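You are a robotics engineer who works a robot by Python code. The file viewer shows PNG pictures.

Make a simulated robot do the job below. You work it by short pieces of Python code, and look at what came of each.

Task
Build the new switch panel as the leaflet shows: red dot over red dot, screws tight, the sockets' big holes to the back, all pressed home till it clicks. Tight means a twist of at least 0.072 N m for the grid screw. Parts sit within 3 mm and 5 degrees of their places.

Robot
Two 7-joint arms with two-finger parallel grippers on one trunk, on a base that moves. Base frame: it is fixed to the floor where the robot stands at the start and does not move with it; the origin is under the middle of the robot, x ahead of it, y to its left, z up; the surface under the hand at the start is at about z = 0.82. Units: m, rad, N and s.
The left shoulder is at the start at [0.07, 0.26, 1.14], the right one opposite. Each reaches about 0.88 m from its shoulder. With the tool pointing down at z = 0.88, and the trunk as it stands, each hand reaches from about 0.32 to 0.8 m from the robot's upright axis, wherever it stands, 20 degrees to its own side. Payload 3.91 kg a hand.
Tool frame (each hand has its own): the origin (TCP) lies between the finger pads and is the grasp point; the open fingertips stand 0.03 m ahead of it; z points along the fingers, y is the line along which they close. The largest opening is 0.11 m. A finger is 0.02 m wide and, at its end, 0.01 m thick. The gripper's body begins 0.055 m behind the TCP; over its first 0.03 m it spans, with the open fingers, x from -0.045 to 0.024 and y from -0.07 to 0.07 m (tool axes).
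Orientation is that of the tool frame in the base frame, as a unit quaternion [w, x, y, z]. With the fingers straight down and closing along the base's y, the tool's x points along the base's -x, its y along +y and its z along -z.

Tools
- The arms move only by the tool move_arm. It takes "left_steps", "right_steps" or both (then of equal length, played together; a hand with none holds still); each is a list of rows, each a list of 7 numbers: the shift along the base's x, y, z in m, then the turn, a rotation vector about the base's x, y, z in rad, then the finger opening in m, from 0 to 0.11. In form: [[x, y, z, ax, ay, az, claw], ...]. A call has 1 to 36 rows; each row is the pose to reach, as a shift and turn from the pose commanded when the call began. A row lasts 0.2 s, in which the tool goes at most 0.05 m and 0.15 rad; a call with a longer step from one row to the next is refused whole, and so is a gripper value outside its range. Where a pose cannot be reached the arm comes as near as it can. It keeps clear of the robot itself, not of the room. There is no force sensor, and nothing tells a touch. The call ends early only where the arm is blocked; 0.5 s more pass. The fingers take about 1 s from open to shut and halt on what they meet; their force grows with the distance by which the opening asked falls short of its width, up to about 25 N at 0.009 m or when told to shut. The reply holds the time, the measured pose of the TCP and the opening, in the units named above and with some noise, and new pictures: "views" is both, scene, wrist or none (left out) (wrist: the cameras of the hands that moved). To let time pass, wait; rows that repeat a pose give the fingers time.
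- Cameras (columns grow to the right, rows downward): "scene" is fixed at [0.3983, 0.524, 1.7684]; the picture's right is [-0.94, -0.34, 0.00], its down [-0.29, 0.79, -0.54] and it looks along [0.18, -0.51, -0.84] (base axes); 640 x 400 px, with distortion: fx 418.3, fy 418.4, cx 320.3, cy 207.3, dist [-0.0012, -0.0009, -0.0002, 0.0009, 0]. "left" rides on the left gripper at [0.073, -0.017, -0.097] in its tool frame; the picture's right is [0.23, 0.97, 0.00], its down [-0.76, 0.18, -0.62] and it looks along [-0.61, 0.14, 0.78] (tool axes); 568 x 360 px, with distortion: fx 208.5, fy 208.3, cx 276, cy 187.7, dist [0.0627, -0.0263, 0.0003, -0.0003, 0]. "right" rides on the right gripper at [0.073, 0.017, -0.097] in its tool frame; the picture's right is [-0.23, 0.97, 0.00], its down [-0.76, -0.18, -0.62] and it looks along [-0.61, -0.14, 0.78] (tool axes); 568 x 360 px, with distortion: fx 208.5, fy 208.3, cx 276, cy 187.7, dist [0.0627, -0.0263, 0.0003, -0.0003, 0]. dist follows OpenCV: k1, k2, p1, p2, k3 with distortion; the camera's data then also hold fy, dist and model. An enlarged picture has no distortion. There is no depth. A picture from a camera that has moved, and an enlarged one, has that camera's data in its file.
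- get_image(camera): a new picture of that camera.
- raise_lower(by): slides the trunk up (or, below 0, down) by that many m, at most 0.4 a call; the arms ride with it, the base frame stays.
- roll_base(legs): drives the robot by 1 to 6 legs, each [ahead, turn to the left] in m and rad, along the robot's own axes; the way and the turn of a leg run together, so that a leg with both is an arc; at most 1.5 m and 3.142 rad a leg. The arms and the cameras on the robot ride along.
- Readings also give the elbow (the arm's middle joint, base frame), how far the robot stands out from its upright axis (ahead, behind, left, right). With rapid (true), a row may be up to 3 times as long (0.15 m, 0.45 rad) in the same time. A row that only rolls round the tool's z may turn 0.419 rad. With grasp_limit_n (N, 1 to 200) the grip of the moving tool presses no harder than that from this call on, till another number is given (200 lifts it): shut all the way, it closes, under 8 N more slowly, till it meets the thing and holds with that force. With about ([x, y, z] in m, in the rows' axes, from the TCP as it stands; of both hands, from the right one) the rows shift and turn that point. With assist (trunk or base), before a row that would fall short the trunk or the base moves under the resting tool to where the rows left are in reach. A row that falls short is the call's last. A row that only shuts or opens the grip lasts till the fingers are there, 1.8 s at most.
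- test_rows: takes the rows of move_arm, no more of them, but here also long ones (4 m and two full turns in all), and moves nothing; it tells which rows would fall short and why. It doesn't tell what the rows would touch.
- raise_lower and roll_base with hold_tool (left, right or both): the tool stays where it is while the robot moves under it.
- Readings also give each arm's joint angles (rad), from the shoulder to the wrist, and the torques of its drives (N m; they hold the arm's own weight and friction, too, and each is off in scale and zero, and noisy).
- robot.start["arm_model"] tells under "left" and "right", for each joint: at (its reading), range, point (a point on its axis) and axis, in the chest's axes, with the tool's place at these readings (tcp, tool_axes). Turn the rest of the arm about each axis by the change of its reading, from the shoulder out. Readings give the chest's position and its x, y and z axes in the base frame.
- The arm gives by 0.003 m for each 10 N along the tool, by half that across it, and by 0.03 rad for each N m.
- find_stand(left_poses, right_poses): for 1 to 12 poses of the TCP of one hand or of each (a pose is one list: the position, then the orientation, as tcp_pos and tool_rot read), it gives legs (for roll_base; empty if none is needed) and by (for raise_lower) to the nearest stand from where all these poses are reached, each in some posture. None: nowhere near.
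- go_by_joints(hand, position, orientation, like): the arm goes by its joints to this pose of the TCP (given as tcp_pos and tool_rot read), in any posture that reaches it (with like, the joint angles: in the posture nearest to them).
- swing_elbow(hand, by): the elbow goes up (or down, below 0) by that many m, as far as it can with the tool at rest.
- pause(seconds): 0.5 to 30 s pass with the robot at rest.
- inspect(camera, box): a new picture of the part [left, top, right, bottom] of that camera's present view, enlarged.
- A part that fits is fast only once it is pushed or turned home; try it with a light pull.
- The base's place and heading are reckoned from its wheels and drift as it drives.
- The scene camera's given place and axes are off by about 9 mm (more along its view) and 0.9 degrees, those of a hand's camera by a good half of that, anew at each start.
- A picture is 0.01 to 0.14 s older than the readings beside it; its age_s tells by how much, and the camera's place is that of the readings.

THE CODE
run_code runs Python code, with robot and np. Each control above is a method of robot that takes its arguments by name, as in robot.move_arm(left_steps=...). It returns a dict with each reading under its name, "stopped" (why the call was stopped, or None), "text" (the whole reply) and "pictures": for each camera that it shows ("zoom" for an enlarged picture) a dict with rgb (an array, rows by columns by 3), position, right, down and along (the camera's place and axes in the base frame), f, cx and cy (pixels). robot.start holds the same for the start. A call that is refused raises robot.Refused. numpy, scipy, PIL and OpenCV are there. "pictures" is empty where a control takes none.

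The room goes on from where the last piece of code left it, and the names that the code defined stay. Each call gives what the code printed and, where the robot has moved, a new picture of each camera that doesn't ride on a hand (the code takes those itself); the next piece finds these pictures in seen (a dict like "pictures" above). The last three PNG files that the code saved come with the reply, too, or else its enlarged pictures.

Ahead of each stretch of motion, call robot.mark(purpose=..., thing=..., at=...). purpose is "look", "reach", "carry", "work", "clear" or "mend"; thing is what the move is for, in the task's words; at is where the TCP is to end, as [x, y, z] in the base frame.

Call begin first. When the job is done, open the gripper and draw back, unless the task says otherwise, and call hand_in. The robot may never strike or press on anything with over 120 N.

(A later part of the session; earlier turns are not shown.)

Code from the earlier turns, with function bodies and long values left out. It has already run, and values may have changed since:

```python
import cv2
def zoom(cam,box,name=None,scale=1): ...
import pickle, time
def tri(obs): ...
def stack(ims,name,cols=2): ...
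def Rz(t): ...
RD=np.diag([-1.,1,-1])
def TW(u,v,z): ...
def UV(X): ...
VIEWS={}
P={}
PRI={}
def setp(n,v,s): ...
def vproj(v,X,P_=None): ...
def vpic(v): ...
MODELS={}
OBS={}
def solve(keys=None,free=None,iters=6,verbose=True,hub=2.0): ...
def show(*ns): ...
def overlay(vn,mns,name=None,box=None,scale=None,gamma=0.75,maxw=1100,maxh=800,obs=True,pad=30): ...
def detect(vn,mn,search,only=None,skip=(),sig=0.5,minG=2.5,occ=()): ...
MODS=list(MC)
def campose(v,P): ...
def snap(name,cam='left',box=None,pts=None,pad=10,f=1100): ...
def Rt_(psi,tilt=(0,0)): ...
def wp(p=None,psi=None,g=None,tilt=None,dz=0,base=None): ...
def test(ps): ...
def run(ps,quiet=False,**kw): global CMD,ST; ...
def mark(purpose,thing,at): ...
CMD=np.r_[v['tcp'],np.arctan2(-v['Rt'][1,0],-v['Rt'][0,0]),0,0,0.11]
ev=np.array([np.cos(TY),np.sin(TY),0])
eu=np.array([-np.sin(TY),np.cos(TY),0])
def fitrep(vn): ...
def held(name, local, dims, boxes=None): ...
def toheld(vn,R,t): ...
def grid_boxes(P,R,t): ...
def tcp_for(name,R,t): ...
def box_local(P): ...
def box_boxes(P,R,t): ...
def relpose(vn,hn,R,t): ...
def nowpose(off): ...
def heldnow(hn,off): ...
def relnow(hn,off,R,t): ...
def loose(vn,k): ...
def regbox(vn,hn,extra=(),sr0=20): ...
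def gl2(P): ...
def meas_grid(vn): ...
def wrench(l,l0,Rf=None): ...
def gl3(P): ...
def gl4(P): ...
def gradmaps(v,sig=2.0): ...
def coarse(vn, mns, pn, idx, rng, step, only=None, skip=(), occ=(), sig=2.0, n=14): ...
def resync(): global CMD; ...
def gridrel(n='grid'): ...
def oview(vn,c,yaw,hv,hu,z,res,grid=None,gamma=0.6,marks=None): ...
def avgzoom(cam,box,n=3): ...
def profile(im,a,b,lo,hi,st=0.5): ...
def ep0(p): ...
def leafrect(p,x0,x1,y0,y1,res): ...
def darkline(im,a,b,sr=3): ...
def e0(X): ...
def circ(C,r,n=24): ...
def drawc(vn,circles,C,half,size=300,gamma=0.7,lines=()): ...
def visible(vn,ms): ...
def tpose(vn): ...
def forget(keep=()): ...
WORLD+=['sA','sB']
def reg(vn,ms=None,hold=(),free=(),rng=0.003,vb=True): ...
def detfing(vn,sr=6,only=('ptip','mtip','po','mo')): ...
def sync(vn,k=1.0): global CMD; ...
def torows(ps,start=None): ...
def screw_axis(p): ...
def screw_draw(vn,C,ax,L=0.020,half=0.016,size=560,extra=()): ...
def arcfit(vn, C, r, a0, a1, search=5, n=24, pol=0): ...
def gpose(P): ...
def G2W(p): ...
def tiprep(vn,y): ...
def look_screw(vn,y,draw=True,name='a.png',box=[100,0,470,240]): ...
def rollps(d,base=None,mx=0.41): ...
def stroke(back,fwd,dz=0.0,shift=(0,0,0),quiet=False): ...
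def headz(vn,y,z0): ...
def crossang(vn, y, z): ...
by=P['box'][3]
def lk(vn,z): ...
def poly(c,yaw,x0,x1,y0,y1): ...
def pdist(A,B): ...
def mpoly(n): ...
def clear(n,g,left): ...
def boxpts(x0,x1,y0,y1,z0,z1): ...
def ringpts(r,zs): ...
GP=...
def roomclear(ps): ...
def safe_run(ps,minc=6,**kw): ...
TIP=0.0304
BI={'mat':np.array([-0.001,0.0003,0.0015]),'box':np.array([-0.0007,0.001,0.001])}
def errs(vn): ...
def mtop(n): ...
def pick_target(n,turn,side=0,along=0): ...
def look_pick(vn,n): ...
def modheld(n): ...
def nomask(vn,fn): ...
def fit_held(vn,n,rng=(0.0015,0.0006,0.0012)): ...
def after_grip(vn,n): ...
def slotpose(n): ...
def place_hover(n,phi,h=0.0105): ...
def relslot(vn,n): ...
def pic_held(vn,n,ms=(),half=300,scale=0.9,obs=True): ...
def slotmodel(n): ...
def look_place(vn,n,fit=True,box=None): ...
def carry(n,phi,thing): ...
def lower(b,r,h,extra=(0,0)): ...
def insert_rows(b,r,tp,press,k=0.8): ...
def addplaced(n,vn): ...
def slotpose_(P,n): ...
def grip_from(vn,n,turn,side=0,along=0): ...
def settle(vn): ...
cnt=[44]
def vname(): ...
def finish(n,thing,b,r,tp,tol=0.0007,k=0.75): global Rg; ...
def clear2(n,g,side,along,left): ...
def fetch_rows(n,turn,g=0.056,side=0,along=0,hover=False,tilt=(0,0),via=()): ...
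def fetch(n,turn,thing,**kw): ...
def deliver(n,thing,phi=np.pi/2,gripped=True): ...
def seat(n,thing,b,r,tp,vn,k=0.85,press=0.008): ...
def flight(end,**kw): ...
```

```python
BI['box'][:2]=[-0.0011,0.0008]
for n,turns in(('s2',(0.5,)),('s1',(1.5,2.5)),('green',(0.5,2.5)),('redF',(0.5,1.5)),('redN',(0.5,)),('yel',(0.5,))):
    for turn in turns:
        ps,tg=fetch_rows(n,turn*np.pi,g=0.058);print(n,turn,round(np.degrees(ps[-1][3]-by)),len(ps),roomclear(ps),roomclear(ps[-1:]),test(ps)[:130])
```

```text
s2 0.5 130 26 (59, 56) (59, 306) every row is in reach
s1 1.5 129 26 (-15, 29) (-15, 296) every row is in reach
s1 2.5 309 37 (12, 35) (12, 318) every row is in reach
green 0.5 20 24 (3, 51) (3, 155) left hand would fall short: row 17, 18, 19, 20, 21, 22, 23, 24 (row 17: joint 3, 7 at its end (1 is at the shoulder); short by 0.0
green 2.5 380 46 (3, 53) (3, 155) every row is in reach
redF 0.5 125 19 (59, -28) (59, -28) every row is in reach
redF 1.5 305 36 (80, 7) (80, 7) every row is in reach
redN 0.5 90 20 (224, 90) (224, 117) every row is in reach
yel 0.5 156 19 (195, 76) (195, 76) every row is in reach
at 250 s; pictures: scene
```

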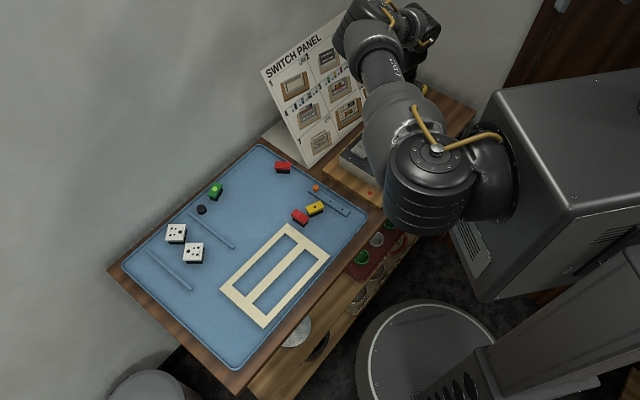

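```python
fetch('s2',np.pi/2,'socket',g=0.058)
deliver('s2','socket')
```

```text
rows 26 clear (59, 56) t256.2 err mm [-0.74  1.32  1.61] mrad [-1.7 -2.  -2.4] g 0.0429 q [ 1.39  1.44 -2.18  1.48 -0.78  0.04 -1.7 ] tau7 -0.03 cz 1.340 
coarse [-0.  -0.6 -0. ] 2.89 L64 cover0:5,1.1 s10:4,0.8
v_L64 [ 0.07 -0.55 -0.26  0.18  0.24  0.45] +- [0.07 0.12 0.12 0.98 0.56 0.98]
true-cmd [-0.67  0.77  1.35] [-1.5 -1.7 -2. ] grip 0.0429
held: coarse [-0.3  -0.15  0.15] 2.48 ['tf', 'tb', 'tr', 'tl', 'ur', 'zr', 'e1', 'e2'] [-0.8 -0.3 -0.1 -0.1  0.5  0.   0.2  0.7 -0.6 -0.1 -0.5 -0.1 -1.  -0.7  0.   0. ]
s2H [   -0.05    -0.12   -24.22 -1569.03    -2.37     0.8 ] +- [0.08 0.06 0.16 2.34 2.97 2.68]
rows 21 clear (59, 91) t260.8 err mm [-2.42  1.08  1.96] mrad [ 1.1 -3.3  5.3] g 0.0429 q [ 1.48  0.35 -1.94  1.89 -1.22 -0.21 -0.94] tau7 0.02 cz 1.340 
held: coarse [-0.  0. -0.] 1.55 ['tf', 'tb', 'tr', 'tl', 'ur', 'zr', 'e1', 'e2'] [-0.9 -0.3  0.2  0.2  1.6  1.6  0.3  0.8 -1.  -0.7 -0.8 -0.5 -0.8 -0.1  0.8  0.7]
s2H [   -0.09    -0.11   -24.18 -1569.26    -1.75    -0.74] +- [0.06 0.04 0.12 1.8  2.47 2.01]
coarse [ 0.3 -0.6 -0.6] 2.01 L65 s2H:8,1.1 box:2,2.1 grid:15,1.1 redF0:7,0.5 wB1:4,1.1 wC1:4,0.8 wA1:3,1.1 wD1:4,1.5
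v_L65 [ 0.37 -0.5  -0.56  0.21  2.18  0.32] +- [0.04 0.04 0.05 0.59 0.43 0.23]
bottom vs slot [-0.75 -0.45  3.04] mrad [ 1.7 -1.3  5.4] top z 31.41 true-cmd [-2.06  0.58  1.4 ] [ 1.3 -1.1  5.6]
t262.5 err mm [-2.05  0.57 10.04] mrad [ 0.6 -4.1  3.6] g 0.0429 q [ 1.43  0.35 -1.95  1.84 -1.19 -0.24 -1.  ] tau7 0.05 cz 1.340 
t263.3 err mm [-2.03  0.56 -1.07] mrad [ 0.5 -3.1  3.3] g 0.0429 q [ 1.43  0.35 -1.95  1.85 -1.19 -0.24 -0.98] tau7 0.0 cz 1.341 
press [ 2.   2.4 15.5] pull [-0.2 -3.4 -7.1]
coarse [ 0.3 -0.3 -0.3] 1.94 L66 box:1,5.4 grid:15,1.4 wB1:3,1.1 wC1:4,0.5 wA1:3,3.2 wD1:4,0.8
v_L66 [ 0.27 -0.36 -0.17 -0.22  1.06  2.32] +- [0.03 0.03 0.05 0.75 0.67 0.35]
bottom vs slot [  0.33  -0.38 -19.01] mrad [ 1.1 -2.4  5.4] top z 9.36 true-cmd [-1.76  0.2  -1.24] [ 0.3 -2.   5.7]
s2 placed; top z 9.36 as modelled
at 263 s; pictures: scene, a.png
```

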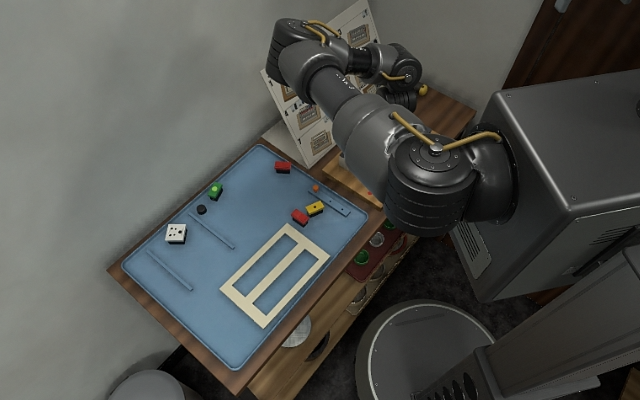

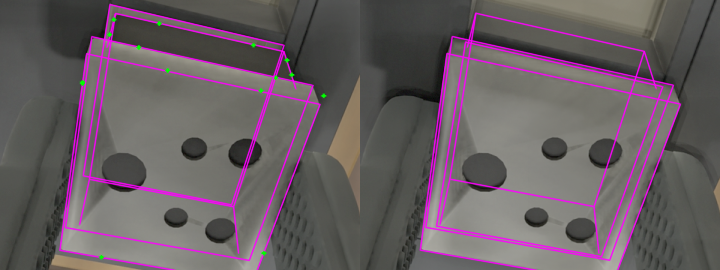

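```python
fetch('redN',np.pi/2,'red switch',g=0.058)
deliver('redN','red switch')
```

```text
rows 16 clear (224, 103) t267.7 err mm [-3.28  0.43  1.51] mrad [-2.6 -0.3 -2.8] g 0.0428 q [ 1.3   1.05 -2.05  2.04 -0.96 -0.42 -1.57] tau7 -0.03 cz 1.341 
coarse [ 1.2 -0.   0.3] 2.48 L67 cover0:5,0.6 yel0:6,0.6
v_L67 [ 1.27  0.09  0.18  0.5  -0.36 -0.86] +- [0.05 0.05 0.12 0.95 0.88 0.53]
true-cmd [-2.01  0.53  1.69] [-2.1 -0.7 -3.7] grip 0.0428
held: coarse [ 0.15 -0.3  -0.3 ] 1.87 ['tr', 'tl', 'ur', 'zr', 'e1', 'e2'] [-0.3 -1.1  0.5  1.2  0.1  0.7 -0.8 -0.6 -0.9 -0.5  0.5  0.4]
redNH [    0.63    -0.19   -24.85 -1569.06    -0.52    -0.79] +- [0.14 0.08 0.26 3.13 3.51 3.68]
rows 15 clear (224, 99) t271.0 err mm [-1.86  0.74  2.22] mrad [-3.3 -2.5  3.7] g 0.0429 q [ 1.48  0.28 -1.93  1.78 -1.21 -0.16 -0.98] tau7 -0.04 cz 1.340 
held: coarse [ 0.3   0.15 -0.6 ] 1.43 ['tr', 'tl', 'ur', 'zr', 'e1', 'e2'] [ 3.2  3.1  1.3  1.  -0.3 -0.4 -0.3 -0.6  1.1  0.8  0.3 -1.1]
redNH [    0.75    -0.06   -25.26 -1570.83    -0.28    -6.54] +- [0.12 0.07 0.21 2.69 3.41 2.97]
coarse [ 1.2 -0.6 -0. ] 2.0 L68 redNH:6,1.4 box:1,0.7 grid:19,1.4 wB1:2,2.3 wC1:3,0.8 wA1:4,1.5 wD1:4,2.2 reg1:3,1.3 s21:2,1.2
v_L68 [ 1.19 -0.5   0.28 -1.01  1.46  0.89] +- [0.05 0.05 0.05 0.7  0.64 0.36]
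bottom vs slot [ 1.01 -0.01  3.69] mrad [ 2.2 -1.6  2.9] top z 32.06 true-cmd [-0.67  0.24  2.5 ] [-4.3 -1.1  4.6]
t272.8 err mm [-2.14  0.17  9.63] mrad [-4.1 -4.2  4.5] g 0.0429 q [ 1.44  0.27 -1.95  1.72 -1.18 -0.19 -1.02] tau7 -0.02 cz 1.341 
t273.5 err mm [-2.1   0.12 -1.47] mrad [-2.6 -2.7  4.7] g 0.0429 q [ 1.44  0.27 -1.95  1.73 -1.18 -0.19 -1.01] tau7 0.03 cz 1.341 
press [ 1.9  3.  13.9] pull [ 1.3  2.6 -5.3]
coarse [ 1.2  0.3 -0.3] 2.03 L69 box:1,0.5 grid:14,2.1 wB1:2,2.9 wC1:3,2.1 wA1:4,1.6 wD1:2,1.1 reg1:3,0.5 s21:3,1.9
v_L69 [ 1.19  0.25 -0.07  0.53  1.92 -0.45] +- [0.04 0.03 0.05 0.74 0.55 0.37]
bottom vs slot [ -0.19   0.13 -19.31] mrad [ 4.2 -0.6  2.5] top z 9.07 true-cmd [-0.91  0.36 -1.54] [-2.1 -0.8  4.3]
redN placed; top z 9.07 as modelled
at 274 s; pictures: scene, a.png
```

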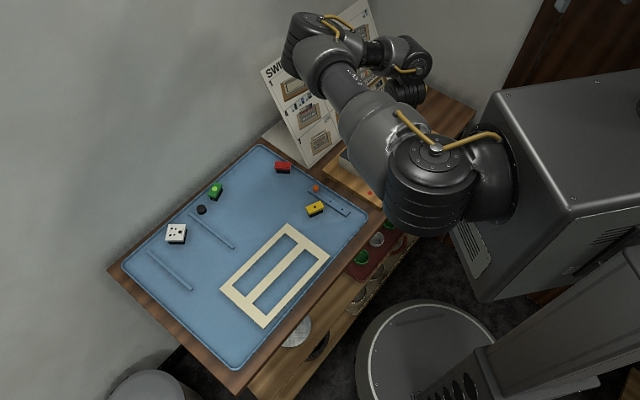

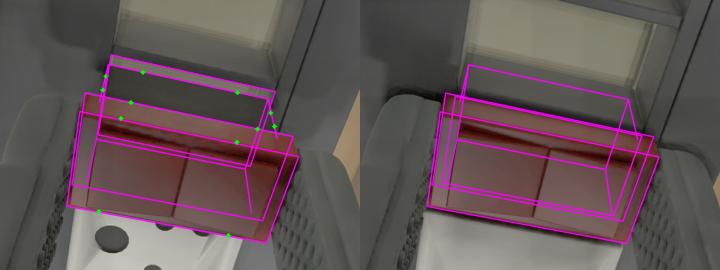

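```python
for n in MODS:
    if n+'1' in PRI: PRI[n+'1'][1][:2]=0.0003
t0=time.time();solve(verbose=False,iters=4);print(time.time()-t0);show('gr','c_left',*[n+'1' for n in MODS if n+'1' in P]);fitrep('L69')
BI['mat']=np.array([-0.0016,0.0006,0.0014])
fetch('yel',np.pi/2,'yellow fuse holder',g=0.058)
deliver('yel','yellow fuse holder',1.5*np.pi)
```

```text
19.432358980178833
gr [-0.22 -0.69  5.25 -0.95] +- [0.04 0.04 0.09 0.19]
c_left [ 1.49 -0.73  7.93  0.14 -2.79  4.21  0.04  0.09 -1.15] +- [0.05 0.31 0.41 0.47 0.29 0.27 0.52 0.19 0.48]
black1 [0.   0.   8.98] +- [0. 0. 0.]
wA1 [-0.11 -0.1   9.01] +- [0.03 0.04 0.06]
wB1 [ 0.08 -0.13  8.95] +- [0.04 0.07 0.07]
reg1 [ 0.15 -0.    9.16] +- [0.04 0.06 0.08]
wC1 [-0.18 -0.13  8.88] +- [0.03 0.06 0.07]
s21 [0.12 0.03 9.2 ] +- [0.1  0.16 0.17]
wD1 [0.02 0.09 8.53] +- [0.05 0.05 0.1 ]
redN1 [0.   0.   9.07] +- [0. 0. 0.]
blue1 [0.01 0.11 8.72] +- [0.09 0.15 0.17]
L69 box:1,0.7 grid:14,2.5 wB1:2,1.6 wC1:3,1.1 wA1:4,1.2 wD1:2,1.3 reg1:3,0.9 s21:3,1.2
rows 18 clear (195, 76) t278.4 err mm [-1.19 -0.46  1.8 ] mrad [ 3.6  0.8 -2.1] g 0.0432 q [ 1.31  0.92 -2.02  2.03 -1.03 -0.42 -0.27] tau7 -0.02 cz 1.340 
coarse [-0.9  1.2  0.3] 2.52 L70 box:4,1.2 cover0:5,0.5
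v_L70 [-0.99  0.98  0.2   2.37 -1.7  -0.22] +- [0.07 0.1  0.06 0.79 0.9  0.46]
true-cmd [-2.18  0.51  2.  ] [ 6.  -0.9 -2.3] grip 0.0432
held: coarse [-0.3  -0.15  1.05] 2.43 ['tr', 'tl', 'ur', 'zr', 'e1', 'e2'] [-1.6 -0.6 -0.1  0.4  1.   1.8 -0.8 -1.  -1.1 -0.9  0.8  1.2]
yelH [   -0.59    -0.1    -23.88 -1570.33     0.09     2.11] +- [0.14 0.08 0.25 3.24 3.55 3.81]
rows 21 clear (195, 82) t283.0 err mm [-1.87  0.08  0.5 ] mrad [-1.7  1.1 -2.2] g 0.0432 q [ 1.47  0.23 -1.91  1.68 -1.22 -0.14  2.12] tau7 -0.04 cz 1.342 
held: coarse [ 0.3   0.15 -0.45] 1.27 ['tr', 'tl', 'ur', 'zr', 'e1', 'e2'] [-0.  -0.3 -0.5 -0.   0.4  0.8 -0.8 -0.7 -0.3  0.8  0.5 -1.1]
yelH [   -0.61    -0.09   -23.87 -1570.92    -0.2     -1.94] +- [0.11 0.07 0.19 2.65 3.37 2.66]
coarse [ 0.3 -0.   0.6] 2.03 L71 yelH:6,0.7 box:1,2.9 grid:11,1.6 wB1:4,2.0 wC1:4,0.4 wA1:4,0.9 wD1:3,2.5 reg1:1,0.4 s21:4,0.9 redN1:4,2.1
v_L71 [ 0.31  0.19  0.74  0.96  0.73 -0.32] +- [0.05 0.06 0.06 0.8  0.65 0.42]
bottom vs slot [-0.41 -0.43  2.84] mrad [-3.9  3.2 -3.1] top z 31.23 true-cmd [-1.56  0.27  1.23] [-0.7  1.8 -2.5]
t284.7 err mm [-1.3   0.05 11.23] mrad [-3.5  0.8  0.3] g 0.0432 q [ 1.44  0.22 -1.94  1.63 -1.18 -0.16  2.08] tau7 -0.06 cz 1.343 
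t285.4 err mm [-2.85  0.45 -1.79] mrad [-0.5  2.1 -0.1] g 0.0432 q [ 1.44  0.22 -1.94  1.64 -1.18 -0.16  2.09] tau7 -0.03 cz 1.343 
press [ 2.6  0.4 15.2] pull [ 1.   1.1 -6.1]
coarse [ 1.2 -0.   0.9] 2.04 L72 box:1,2.7 grid:9,1.2 wB1:4,1.5 wC1:4,0.5 wA1:4,0.6 wD1:4,3.0 s21:3,0.8 redN1:4,1.4
v_L72 [ 1.2   0.06  0.76  1.55 -1.09 -1.09] +- [0.04 0.04 0.05 0.7  0.56 0.44]
bottom vs slot [ -0.26   0.23 -18.82] mrad [-1.9  3.  -1.8] top z 9.57 true-cmd [-1.65  0.52 -1.03] [ 1.1  1.  -1.2]
yel placed; top z 9.57 turned
at 285 s; pictures: scene, a.png
```

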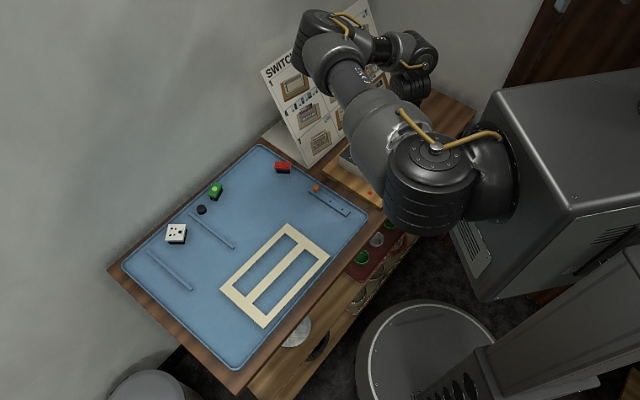

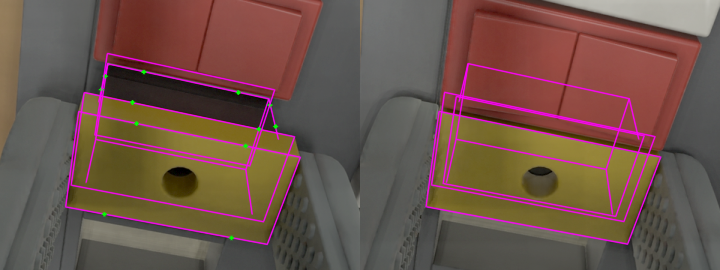

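```python
lib11=r'''
def fetch_rows(n,turn,g=0.056,side=0,along=0,hover=False,lean=0,via=()):
    tg,psi=pick_target(n,turn,side,along);tilt=-lean*np.array([-np.sin(psi),np.cos(psi)])
    tg=tg-[0,0,TIP]+Rt_(psi,tilt)@[0,0,-TIP]
    end=wp(tg+[0,0,0.016 if hover else 0]-BI['mat'],psi,g=g,tilt=tilt)
    ps=flight(end,first=[wp(g=0.054)],via=via,top=0.008 if hover else 0.022,tail=(0.003,0) if hover else (0.012,0.005,0.001,0))
    return ps+([] if hover else [wp(g=0.03,base=end)]),tg
def place_hover(n,phi,h=0.0105):
    R,t=slotpose(n);p=P[n+'H'];psi=np.arctan2(R[1,0],R[0,0])+phi-(p[3]-np.sign(p[3])*np.pi/2)
    tilt=-(p[5] if abs(p[5])>0.02 else 0)*np.array([-np.sin(psi),np.cos(psi)])
    top=t+[0,0,P['md'][5]+h];return wp(top-Rt_(psi,tilt)@RD@p[:3]-BI['box'],psi,tilt=tilt)
'''
open('lib11.py','w').write(lib11); exec(lib11)
BI['mat']=np.array([-0.0015,0.0005,0.0014])
ps,tg=fetch_rows('green',2.5*np.pi,g=0.058,lean=0.07);print(len(ps),roomclear(ps),test(ps),ps[-1])
ps,tg=fetch_rows('redF',1.5*np.pi,g=0.058,lean=0.07);print(len(ps),roomclear(ps),test(ps))
ims=[]
for vn in('S0','L0','L1'):
    ims.append(drawc(vn,[],TW(0.073,0.678,0.823),0.02,260,0.8,lines=[[TW(0.073,0.678,0.823),TW(0.073,0.678+0.0575,0.923)],[TW(0.073,0.678,0.823),TW(0.0,0.675,0.823)]]))
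ims.append(drawc('S0',[],TW(0.073,0.77,0.983),0.03,260,0.8,lines=[[TW(0.073,0.678,0.823),TW(0.073,0.678+0.26*0.575,1.083)]]))
stack(ims,'a.png',4)
```

```text
23 (15, 50) every row is in reach [ 0.8655  0.0193  0.8769  6.2916  0.0006 -0.07    0.03  ]
18 (83, 13) every row is in reach
at 285 s; pictures: scene, a.png
```

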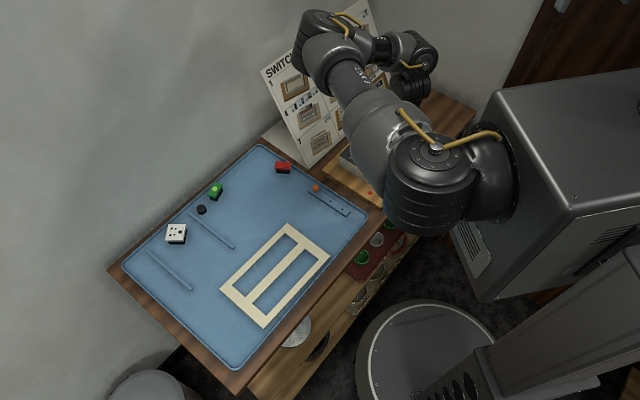

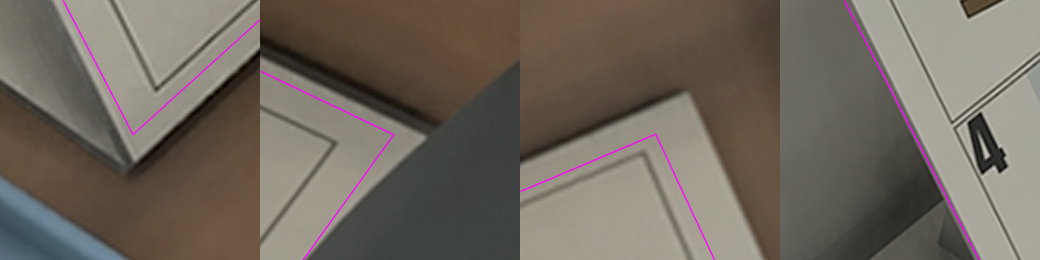

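```python
def croppx(vn,C,half,size,xy):
    v=VIEWS[vn];c=vproj(v,C);R,t,_=campose(v,P);h=half*v['f']/((C-t)@R[:,2]);return np.array([int(c[0]-h),int(c[1]-h)])+(np.array(xy)+0.5)*int(2*h)/size-0.5
C=TW(0.073,0.678,0.823)
X,e=tri([(vpic(vn),croppx(vn,C,0.02,260,xy)) for vn,xy in(('S0',(131,165)),('L0',(170,135)),('L1',(170,92)))]);print(UV(X),X[2],e)
setp('leaf',[UV(X)[0],UV(X)[1],0.0,0.575],[0.001,0.001,0.05,0.1])
MODELS['leaf']=(['leaf'],lambda P,v:{'l':np.array([TW(P['leaf'][0]+P['leaf'][2]*h,P['leaf'][1]+P['leaf'][3]*h,X[2]+h) for h in(0.01,0.2)])})
for sr in(25,10,4):
    for vn in('S0','L1'): detect(vn,'leaf',sr,sig=1)
    solve([(vn,'leaf') for vn in('S0','L1')],free=['leaf'],verbose=False,hub=sr)
print(P['leaf'],[len(OBS[(vn,'leaf')]) for vn in('S0','L1')])
stack([overlay(vn,['leaf'],maxw=330,maxh=330) for vn in('S0','L1')],'a.png')
for vn in('S0','L1'): del OBS[(vn,'leaf')]
```

```text
[0.0789 0.6732] 0.8253782643011567 [0.00013590723935125472, 0.0003586670690412502, 0.0002379764449520633]
[ 0.0788  0.673  -0.0205  0.5725] [1, 1]
at 285 s; pictures: a.png
```

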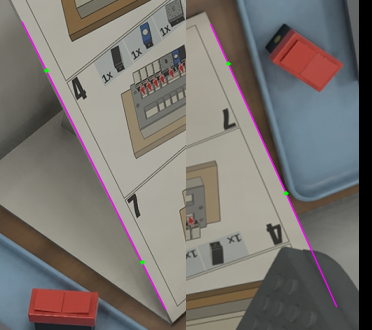

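```python
def roomclear(ps):
    w=l=1
    for p in ps:
        X=GP@(Rt_(p[3],p[4:6])@RD).T+p[:3];u=X@eu;v=X@ev;z=X[:,2]
        w=min(w,(0.878-v).min());l=min(l,np.maximum(np.maximum(u-0.077,(0.672+(z-0.823)*0.5725-v)*0.867),z-1.087).min())
    return round(w*1000),round(l*1000)
def after_grip(vn,n):
    WORLD.remove(n+'0');snap(vn,box=[40,0,520,250]);ms=visible(vn,[m for m in WORLD if m!='grid'])
    try: reg(vn,ms)
    except Exception as e: print('no reg');P['v_'+vn][:]=PRI['v_'+vn][0]
    p=toheld(vn,*mtop(n));p[1]=0;p[3]=np.sign(p[3])*np.pi/2;p[4]=0
    setp(n+'H',p,[0.0008,0.0002,0.0005,0.006,0.004,0.012]);modheld(n);print(errs(vn),'grip',VIEWS[vn]['grip'],'prior',(p*1000).round(1));fit_held(vn,n)
fetch('green',2.5*np.pi,'green lamp',g=0.058,lean=0.07)
deliver('green','green lamp',1.5*np.pi)
```

```text
rows 23 clear (15, 44) t291.3 err mm [-2.22 -0.05  1.13] mrad [-2.8 -3.   0.6] g 0.0429 q [ 1.32  1.06 -1.97  1.22 -0.92  0.02  2.82] tau7 -0.01 cz 1.343 
coarse [0.3 0.3 0.6] 2.8 L73 s10:10,0.4
v_L73 [ 0.23  0.2   0.45  0.48  0.18 -0.17] +- [0.22 0.23 0.24 1.06 1.1  1.1 ]
true-cmd [-1.99  0.14  1.58] [-2.3 -2.9  0.4] grip 0.0429 prior [    0.9     0.    -24.3 -1570.8     0.     72.8]
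held: coarse [-0.   -0.   -0.15] 2.26 ['tr', 'tl', 'ur', 'zr', 'e1', 'e2'] [-0.4 -0.5  1.5  0.  -0.4  1.2 -0.9 -0.1  0.5 -1.8  0.2  0.3]
greenH [    0.86     0.01   -24.45 -1572.66    -0.63    75.73] +- [0.14 0.08 0.26 3.27 3.46 3.63]
rows 21 clear (15, 42) t295.8 err mm [-3.56 -0.99  1.18] mrad [ 0.9  0.6 -3.9] g 0.0429 q [ 1.51  0.21 -1.98  1.68 -1.1  -0.14  2.12] tau7 -0.04 cz 1.342 
held: coarse [ 0.3  0.  -0.6] 1.29 ['tr', 'tl', 'ur', 'zr', 'e1', 'e2'] [-0.2 -0.6  1.3  0.9 -0.1  0.6 -3.1 -3.3  0.2 -0.3 -0.8  0.1]
greenH [    0.99     0.     -24.72 -1574.24    -0.09    74.6 ] +- [0.11 0.07 0.2  2.85 3.3  2.91]
coarse [ 1.5  1.2 -0. ] 2.24 L74 greenH:6,0.9 box:1,2.6 grid:5,2.3 wB1:4,0.8 wC1:4,2.6 wA1:4,0.9 wD1:4,3.3 reg1:2,1.3 s21:3,1.5 redN1:4,1.4 yel1:4,1.3
v_L74 [ 1.36  1.39  0.29  0.34  1.2  -1.37] +- [0.05 0.05 0.06 0.74 0.64 0.37]
bottom vs slot [-0.95 -0.42  2.81] mrad [-1.2  3.7 -6.8] top z 31.19 true-cmd [-2.2   0.4   1.47] [ 1.2  1.8 -5.2]
t297.5 err mm [-2.99 -0.59  9.93] mrad [-0.8  0.  -1.6] g 0.0429 q [ 1.46  0.21 -1.99  1.62 -1.07 -0.17  2.09] tau7 -0.04 cz 1.341 
t298.3 err mm [-2.63 -0.57 -2.33] mrad [ 2.6  2.2 -2.1] g 0.0429 q [ 1.46  0.21 -1.98  1.64 -1.08 -0.17  2.09] tau7 -0.01 cz 1.341 
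press [ 1.5  2.4 13.4] pull [-0.5 -2.8 -9.1]
coarse [0.9 0.3 0.3] 2.09 L75 box:1,2.4 grid:7,0.8 wB1:3,0.9 wC1:4,0.8 wA1:4,1.0 wD1:3,1.1 reg1:2,0.9 s21:3,2.1 redN1:4,1.2 yel1:4,1.5
v_L75 [ 0.87  0.47  0.41  1.58  0.48 -0.33] +- [0.03 0.03 0.05 0.69 0.55 0.34]
bottom vs slot [  0.31  -0.26 -19.71] mrad [1.3 6.  2.7] top z 8.67 true-cmd [-1.76 -0.09 -1.92] [ 4.2  2.6 -2.5]
green placed; top z 8.67 turned
at 298 s; pictures: scene, a.png
```

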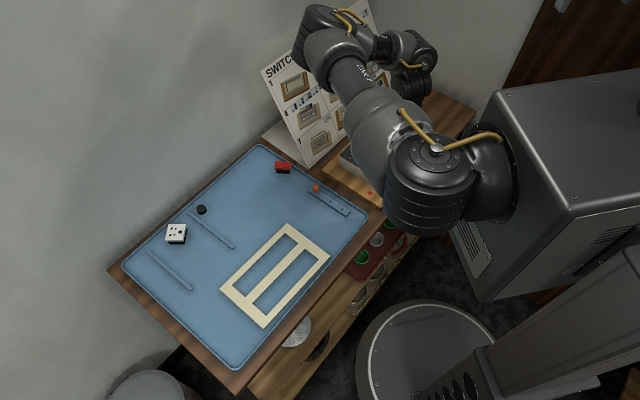

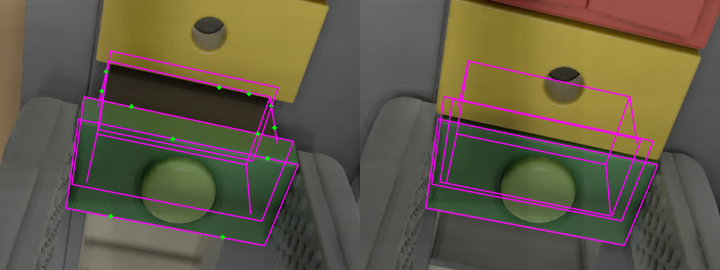

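```python
BI['box'][:2]=[-0.0016,0.0003]
ps,tg=fetch_rows('redF',1.5*np.pi,g=0.056,lean=0.1);print([roomclear([p])[1] for p in ps])
fetch('redF',1.5*np.pi,'red switch',g=0.056,lean=0.1)
deliver('redF','red switch',1.5*np.pi)
```

```text
[143, 153, 161, 138, 114, 90, 67, 44, 21, 20, 18, 16, 16, 11, 11, 11, 11, 11]
rows 18 clear (85, 11) t303.1 err mm [-3.24 -0.91  2.38] mrad [-2.7  4.7 -6.4] g 0.0432 q [ 1.4   0.84 -2.05  1.51 -0.86 -0.11  1.94] tau7 -0.02 cz 1.342 
no reg
true-cmd [-3.24 -0.91  2.38] [-2.7  4.7 -6.4] grip 0.0432 prior [  -0.4    0.   -25.  1570.8    0.   101.4]
held: coarse [ 0.6  -0.   -0.45] 2.22 ['tr', 'tl', 'ul', 'zl', 'e0', 'e3'] [-0.4  0.2  1.  -0.4 -0.8  0.2  0.   0.4 -0.   0.2  0.6 -0.9]
redFH [  -0.05   -0.01  -24.89 1569.89   -0.47  100.43] +- [0.13 0.08 0.24 3.3  3.45 3.6 ]
rows 16 clear (85, 14) t306.6 err mm [-2.9  -0.72  1.24] mrad [ 1.4  4.  -2.2] g 0.0432 q [ 1.51  0.18 -1.97  1.61 -1.08 -0.13  2.09] tau7 -0.04 cz 1.342 
held: coarse [ 0.3  0.  -0.6] 1.27 ['tr', 'tl', 'ul', 'zl', 'e0', 'e3'] [-1.4 -1.6 -0.8  1.   0.2  0.2  2.2  2.2 -0.5  0.2  0.3 -0.5]
redFH [   0.04   -0.02  -25.1  1567.45    0.42   99.36] +- [0.1  0.07 0.2  2.83 3.28 2.99]
coarse [0.9 0.9 0.9] 2.11 L77 redFH:6,1.0 box:1,3.0 grid:7,0.8 wC1:4,0.9 wA1:4,1.1 wD1:4,2.2 reg1:4,0.6 blue1:2,2.1 redN1:3,1.4 yel1:4,1.7 green1:3,3.7
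v_L77 [ 0.85  0.97  0.84  1.26  0.25 -2.33] +- [0.05 0.05 0.06 0.69 0.63 0.37]
bottom vs slot [-0.68 -0.28  3.49] mrad [-0.7  6.  -7. ] top z 31.88 true-cmd [-2.05  0.26  2.08] [ 2.6  4.3 -4.6]
t308.4 err mm [-2.51 -0.38  9.37] mrad [-1.8  3.  -2.3] g 0.0432 q [ 1.46  0.17 -1.98  1.56 -1.05 -0.15  2.06] tau7 -0.01 cz 1.342 
t309.2 err mm [-1.35  0.17 -2.23] mrad [ 2.2  5.6 -2.3] g 0.0432 q [ 1.46  0.18 -1.98  1.57 -1.05 -0.15  2.06] tau7 -0.07 cz 1.340 
press [ 0.4  1.1 12.5] pull [-1.8 -3.6 -8.7]
coarse [-0.9 -0.   0.6] 2.06 L78 box:1,2.7 grid:4,1.6 wC1:2,0.9 wA1:4,1.3 wD1:3,1.0 reg1:4,0.8 blue1:2,2.5 redN1:4,0.7 yel1:4,1.5 green1:2,2.7
v_L78 [-0.74 -0.    0.51  1.32  0.83 -1.15] +- [0.03 0.03 0.05 0.69 0.57 0.39]
bottom vs slot [ -0.28  -0.14 -19.51] mrad [-0.5  9.   1.1] top z 8.88 true-cmd [-2.09  0.17 -1.72] [ 3.5  6.4 -3.5]
redF placed; top z 8.88 as modelled
at 309 s; pictures: scene, a.png
```

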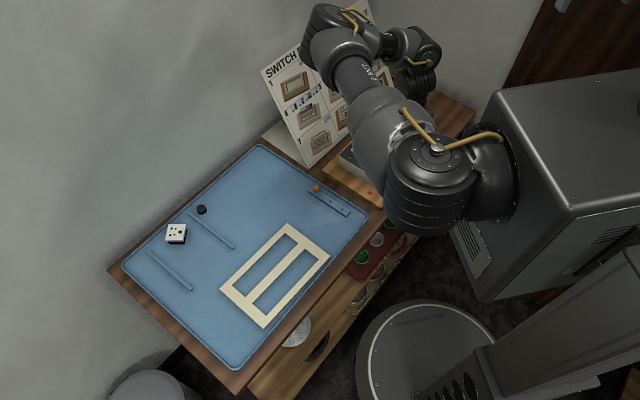

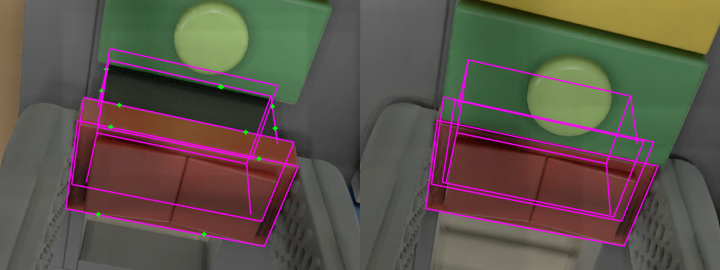

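```python
BI['box'][:2]=[-0.0013,0.0006]
fetch('s1',2.5*np.pi,'socket',g=0.058)
_forget=forget
def forget(keep=()): _forget(tuple(keep)+tuple(KEEP))
KEEP=['L%d'%(cnt[0]+1),'L%d'%(cnt[0]+2)]
deliver('s1','socket')
```

```text
rows 26 clear (12, 53) t315.6 err mm [-0.99 -0.6   2.01] mrad [-2.5  4.1 -1.7] g 0.0432 q [ 1.32  1.26 -2.12  1.12 -0.81  0.25  1.33] tau7 -0.02 cz 1.342 
no reg
true-cmd [-0.99 -0.6   2.01] [-2.5  4.1 -1.7] grip 0.0432 prior [   -1.2     0.    -24.7 -1570.8     0.      1. ]
held: coarse [ 0.3  -0.15  0.3 ] 2.64 ['tf', 'tb', 'tr', 'tl', 'ur', 'zr', 'e1', 'e2'] [ 0.3 -0.6 -0.  -0.  -1.3 -0.5 -0.4  0.5  0.7  1.5 -0.5 -0.  -0.7 -0.1  0.2  0.1]
s1H [   -0.87    -0.13   -24.28 -1569.35     0.73     7.21] +- [0.08 0.06 0.16 2.3  2.86 2.73]
rows 34 clear (12, 54) t322.7 err mm [-0.65 -0.81  2.6 ] mrad [ 0.9 -2.1  1.8] g 0.0432 q [ 1.62 -0.03 -2.19  1.4  -0.96  0.14 -1.  ] tau7 -0.07 cz 1.339 
held: coarse [-0.15  0.    0.15] 1.52 ['tf', 'tb', 'tr', 'tl', 'ur', 'zr', 'e1', 'e2'] [-0.4 -0.   0.3  0.3  1.   1.  -0.   0.6 -0.2  0.3 -0.7 -0.3  0.9 -0.7  1.1  0.7]
s1H [   -0.97    -0.12   -24.23 -1569.37     1.29     2.94] +- [0.06 0.04 0.12 1.76 2.39 2.1 ]
coarse [-0.6  0.6 -0. ] 1.98 L80 s1H:8,0.8 box:4,1.1 grid:4,1.2 reg1:2,0.4 blue1:3,0.6 black1:4,1.3 yel1:3,1.3 green1:3,0.8 redF1:2,1.4
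v_L80 [-0.73  0.63  0.15  0.88  0.02 -1.32] +- [0.08 0.06 0.06 0.73 0.76 0.37]
bottom vs slot [ 0.21 -0.81  4.39] mrad [-1.1  1.5  0.4] top z 32.78 true-cmd [-1.39 -0.17  2.75] [ 1.8 -2.   0.4]
t324.4 err mm [-0.74  0.43  9.75] mrad [-1.6 -2.9  0.4] g 0.0432 q [ 1.57 -0.05 -2.22  1.35 -0.94  0.13 -1.03] tau7 0.02 cz 1.340 
t325.2 err mm [-0.66  0.37 -1.44] mrad [-0.1 -2.5  0.2] g 0.0432 q [ 1.57 -0.04 -2.21  1.36 -0.94  0.12 -1.02] tau7 -0.08 cz 1.339 
press [ 1.4  0.9 14.8] pull [ 0.3  1.3 -5.2]
coarse [-0.6 -0.6  0.3] 1.89 L81 box:4,1.2 grid:3,2.1 reg1:2,0.8 blue1:3,1.1 black1:4,2.5 green1:2,0.6 redF1:3,2.6
v_L81 [-0.69 -0.63  0.24  0.3  -2.14  0.37] +- [0.06 0.05 0.05 0.73 0.69 0.34]
bottom vs slot [  0.21  -0.24 -18.99] mrad [-1.8 -1.5  0.6] top z 9.39 true-cmd [-1.35 -0.26 -1.21] [ 0.2 -4.7  0.6]
s1 placed; top z 9.39 as modelled
at 325 s; pictures: scene, a.png
```

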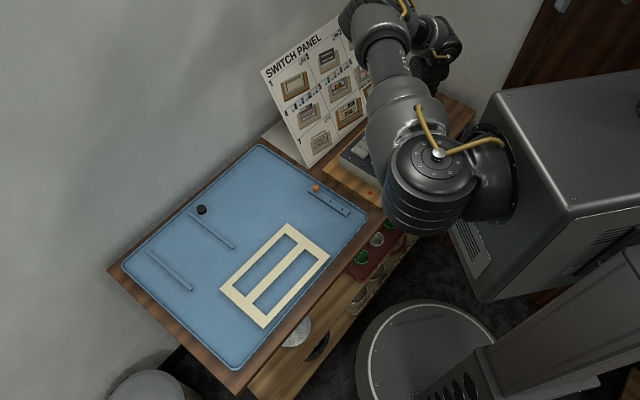

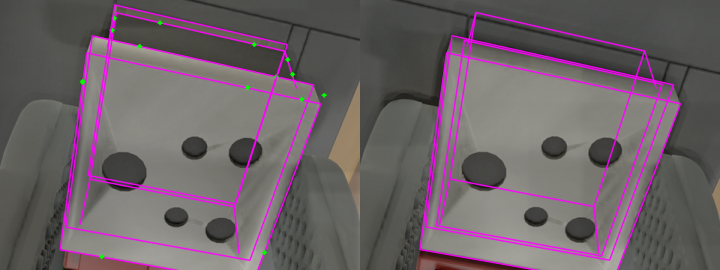

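```python
solve(verbose=False,iters=3);show('gr','zm',*[n+'1' for n in MODS])
zm=P['zm'][0]
kn=e0(TW(0,0,0))+TW(0.371,0.791,0)*1;kn=TW(0.367,0.790,zm+0.015);fu=TW(0.1295,0.597,zm+0.026)
ims=[]
for vn in('S0','L0','L1','L79'):
    ims.append(drawc(vn,[(kn,0.0115),(kn-[0,0,0.015],0.0115)],kn-[0,0,0.007],0.025,280,0.5))
for vn in('S0','L0','L1'):
    ims.append(drawc(vn,[(fu,0.007),(fu-[0,0,0.011],0.007),(fu-[0,0,0.017],0.003)],fu-[0,0,0.007],0.02,280,0.7))
stack(ims,'a.png',4)
```

```text
gr [-0.26 -0.7   5.23 -0.74] +- [0.03 0.04 0.09 0.17]
zm [826.04] +- [0.49]
black1 [0.05 0.16 8.67] +- [0.09 0.08 0.15]
wA1 [-0.13 -0.08  8.91] +- [0.03 0.02 0.04]
wB1 [0.05 0.03 8.84] +- [0.03 0.04 0.05]
reg1 [ 0.11 -0.    9.09] +- [0.03 0.03 0.04]
wC1 [-0.2   0.01  8.76] +- [0.03 0.03 0.04]
s11 [0.   0.   9.39] +- [0. 0. 0.]
s21 [0.1  0.1  9.28] +- [0.03 0.04 0.08]
green1 [ 0.08 -0.09  8.82] +- [0.05 0.05 0.09]
wD1 [0.04 0.13 8.48] +- [0.04 0.03 0.06]
redF1 [-0.15  0.02  8.95] +- [0.09 0.12 0.14]
redN1 [-0.26  0.03  9.12] +- [0.03 0.04 0.09]
yel1 [-0.26  0.05  9.43] +- [0.03 0.04 0.09]
blue1 [ 0.05 -0.04  8.95] +- [0.06 0.06 0.07]
at 325 s; pictures: a.png
```

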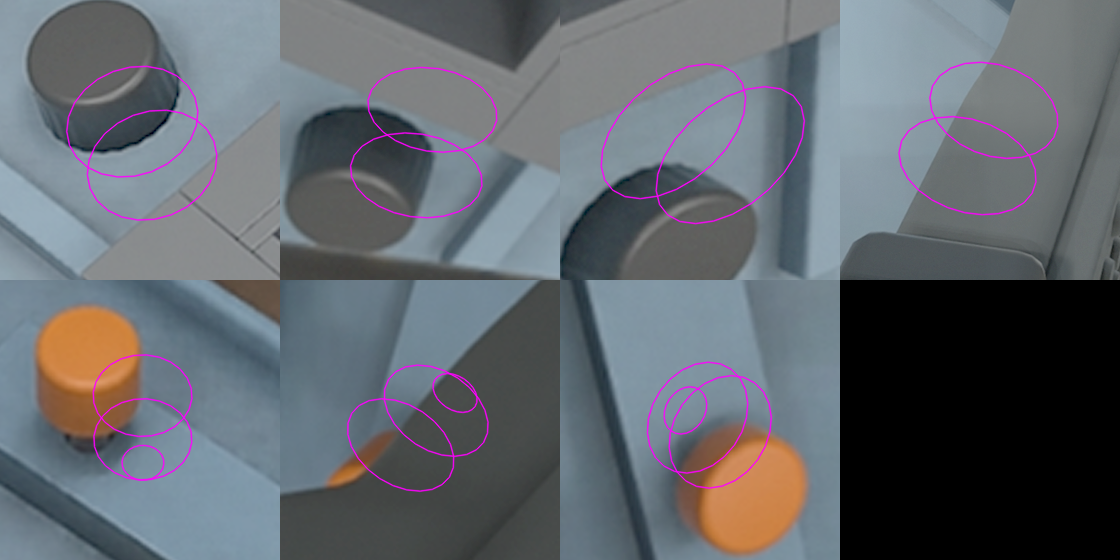

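```python
K,e=tri([(vpic(vn),croppx(vn,kn-[0,0,0.007],0.025,280,xy)) for vn,xy in(('S0',(92,51)),('L0',(67,212)),('L1',(131,247)))]);print(UV(K),K[2]-zm,e)
Fu,e=tri([(vpic(vn),croppx(vn,fu-[0,0,0.007],0.02,280,xy)) for vn,xy in(('S0',(88,69)),('L1',(192,217)))]);print(UV(Fu),Fu[2]-zm,e)
ims=[]
for vn in('S0','L0','L1'):
    ims.append(drawc(vn,[(K-[0,0,0.0007],0.012),(np.r_[K[:2],zm],0.012)],K-[0,0,0.007],0.02,280,0.5))
for vn in('S0','L1'):
    ims.append(drawc(vn,[(Fu-[0,0,0.001],0.0075),(Fu-[0,0,0.012],0.0075),(np.r_[Fu[:2],zm+0.009],0.003)],Fu-[0,0,0.009],0.016,280,0.7))
p=zoom('scene',[374,14,390,32]) 
stack(ims,'a.png',5)
```

```text
[0.3612 0.8055] 0.015231671988940043 [0.0006810349733180229, 0.0005458797545203054, 0.0008051322516340828]
[0.1306 0.6058] 0.030667288564192097 [5.05928912207086e-05, 5.0592891220803644e-05]
at 325 s; pictures: a.png
```

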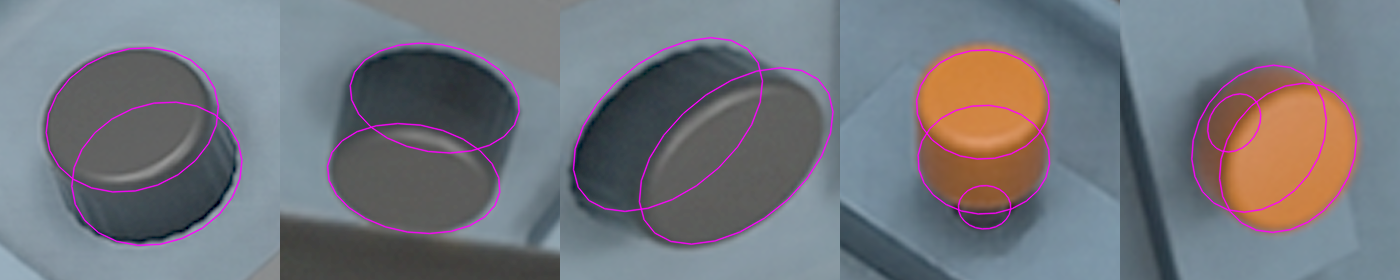

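```python
def cyl_fit(vn,C,items,rng=(0.002,0.002,0.0),ax=None,step=0.0001,frame=None):
    # items: (depth below C, radius, a0, a1) arcs; searches the centre for the best edge score
    v=VIEWS[vn];gx,gy=gradmaps(v,1.2);Fm=np.eye(3) if frame is None else frame;X=[];T=[]
    th=np.linspace(0,2*np.pi,120,endpoint=False)
    for d,r,a0,a1 in items:
        c=C+Fm@[0,0,-d];x=c+r*np.c_[np.cos(th),np.sin(th),0*th]@Fm.T;an=np.degrees(np.arctan2(*(vproj(v,x)-vproj(v,c)).T[::-1]));k=((an-a0)%360)<((a1-a0)%360 or 360)
        X.append(x[k]);T.append((np.c_[-np.sin(th),np.cos(th),0*th]@Fm.T)[k])
    X=np.concatenate(X);T=np.concatenate(T);uv=vproj(v,X);tg=vproj(v,X+T*1e-4)-uv;nr=np.stack([-tg[:,1],tg[:,0]],1)/np.linalg.norm(tg,axis=1,keepdims=True)
    J=np.array([(vproj(v,X+Fm[:,i]*1e-4)-uv)/1e-4 for i in range(3)])
    G=np.stack(np.meshgrid(*[np.arange(-r,r+1e-9,step) for r in rng],indexing='ij'),-1).reshape(-1,3);sc=[]
    for c in range(0,len(G),4000):
        U=(uv+np.einsum('gi,ink->gnk',G[c:c+4000],J)).astype(np.float32)
        m=np.linalg.norm(cv2.remap(gx,U[...,0],U[...,1],cv2.INTER_LINEAR)*nr[:,0,None]+cv2.remap(gy,U[...,0],U[...,1],cv2.INTER_LINEAR)*nr[:,1,None],axis=2);sc.append(np.sqrt(m).mean(1))
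    sc=np.concatenate(sc);b=sc.argmax();return C+Fm@G[b],G[b]*1000,sc[b]/np.median(sc)
def cyl_draw(vn,C,items,half=0.02,size=400,frame=None,extra=(),gamma=0.6):
    Fm=np.eye(3) if frame is None else frame;th=np.linspace(0,2*np.pi,49)
    return drawc(vn,extra,C-[0,0,max(i[0] for i in items)/2],half,size,gamma,lines=[C+Fm@[0,0,-i[0]]+i[1]*np.c_[np.cos(th),np.sin(th),0*th]@Fm.T for i in items])
by=P['box'][3];tgF=Fu+[0,0,TIP-0.0085]
end=wp(tgF+[0,0,0.016]-BI['mat'],by+np.pi/2,g=0.03,tilt=(0,0))
ps=flight(end,first=[wp(g=0.054)],top=0.008,tail=(0.003,0));mark('reach','fuse',tgF);safe_run(ps)
vn=vname();snap(vn);reg(vn);print(errs(vn))
FI=[(0.001,0.0075,0,180),(0.012,0.0075,200,340)]
F2,d,s=cyl_fit(vn,Fu,FI,(0.002,0.002,0));print(d,s);R,t=tpose(vn);print('fuse in tool',(R@RD).T@(F2-t)*1000)
stack([cyl_draw(vn,F2,FI+[(0.0217,0.003,0,0)])],'a.png',1)
```

```text
rows 15 clear (200, 41) t328.8 err mm [-1.51  2.52  2.38] mrad [-3.1 -1.4 -4.6] g 0.0299 q [ 1.49  0.79 -2.17  1.9  -0.95 -0.26 -1.42] tau7 -0.02 cz 1.339 
coarse [ 1.5 -1.5 -1.2] 2.91 L82 box:4,1.0
v_L82 [ 0.26 -0.94 -0.98 -0.   -0.57  0.66] +- [0.24 0.11 0.27 1.16 1.12 0.5 ]
true-cmd [-1.25  1.58  1.4 ] [-3.1 -1.9 -3.9]
[0.1 0.2 0. ] 2.3696616855598456
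fuse in tool [ -0.7955  -0.047  -37.9039]
at 329 s; pictures: scene, a.png
```

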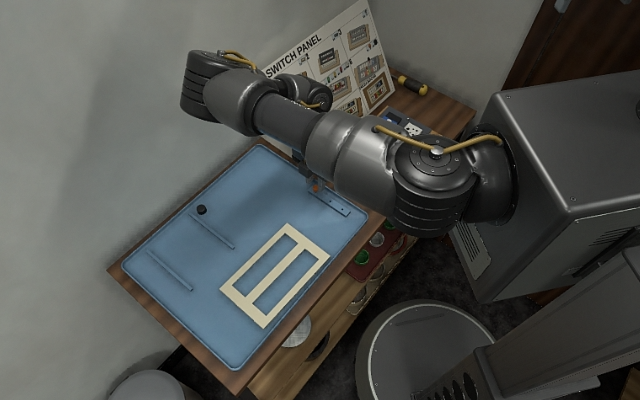

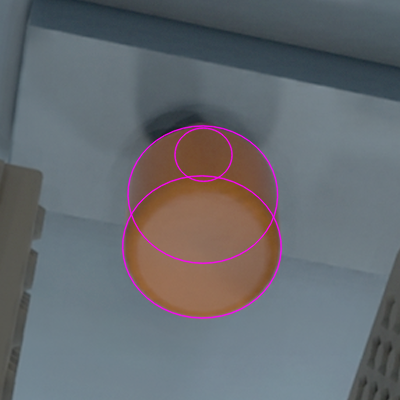

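```python
d=F2-t;Wg=wp(CMD[:3]+[d[0],d[1],-0.016]);h=0.016
run([wp(dz=h*0.72,base=Wg),wp(dz=h*0.36,base=Wg),wp(dz=h*0.1,base=Wg),Wg,wp(g=0.0,base=Wg)])
vn=vname();snap(vn,box=[40,0,520,250]);reg(vn);print(errs(vn));R,t=tpose(vn);U=R@RD
fH=U.T@(F2-t);fH[1]=0;print(fH*1000)
FI2=[(0.001,0.0075,45,135),(0.012,0.0075,215,325)]
C,d,s=cyl_fit(vn,U@fH+t,FI2,(0.001,0.0006,0),frame=U);fH=U.T@(C-t);print(fH*1000,s);im0=cyl_draw(vn,C,FI2,frame=U)
hole=G2W([-0.034,0.0115,0.0089])
end=wp(hole+[0,0,0.005+0.0305]-Rz(by+np.pi/2)@fH-BI['box'],by+np.pi/2,tilt=(0,0))
ps=flight(end,lift=0.06);mark('carry','fuse',end[:3]-[0,0,0.023]);safe_run(ps)
vn=vname();snap(vn);reg(vn);print(errs(vn));R,t=tpose(vn);U=R@RD
C,d,s=cyl_fit(vn,U@fH+t,FI2,(0.0006,0.0006,0),frame=U);print(d,s)
stack([im0,cyl_draw(vn,C,FI2+[(0.0305,0.003,0,0)],frame=U,extra=[(hole,0.0035)]),drawc(vn,[],C-[0,0,0.028],0.01,400,0.6)],'a.png',3)
```

```text
t330.6 err mm [-2.6   0.45  3.7 ] mrad [-2.8 -1.1 -3. ] g 0.0133 q [ 1.45  0.77 -2.17  1.86 -0.92 -0.27 -1.44] tau7 -0.02 cz 1.339 
coarse [-2.7  0.6  1.5] 3.01 L83 box:1,0.4
v_L83 [-0.08 -0.22 -0.01 -0.06 -0.03  0.89] +- [0.47 0.18 0.5  1.2  1.2  0.62]
true-cmd [-2.68  0.23  3.68] [-2.9 -1.1 -2.1]
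[  1.8143   0.     -24.182 ]
[  2.8143   0.6    -24.182 ] 1.5604330330639138
rows 14 clear (200, 40) t333.8 err mm [-2.05  0.76  2.22] mrad [-2.6  1.9 -4. ] g 0.0133 q [ 1.56  0.21 -2.01  1.72 -1.13 -0.08 -0.97] tau7 -0.03 cz 1.343 
coarse [ 0.3 -0.  -0.3] 1.95 L84 box:2,1.1 grid:3,0.5 wB1:3,0.7 wC1:3,0.3 wA1:4,1.4 wD1:4,3.8 reg1:4,1.0 blue1:2,1.3 yel1:1,2.3 green1:4,1.7 redF1:3,1.3 s11:3,0.7
v_L84 [ 0.22 -0.03 -0.11 -1.37 -1.33  0.63] +- [0.06 0.06 0.07 0.73 0.59 0.37]
true-cmd [-1.83  0.74  2.11] [-3.9  0.5 -3.4]
[ 0.6 -0.2  0. ] 1.9501393309480832
at 334 s; pictures: scene, a.png
```

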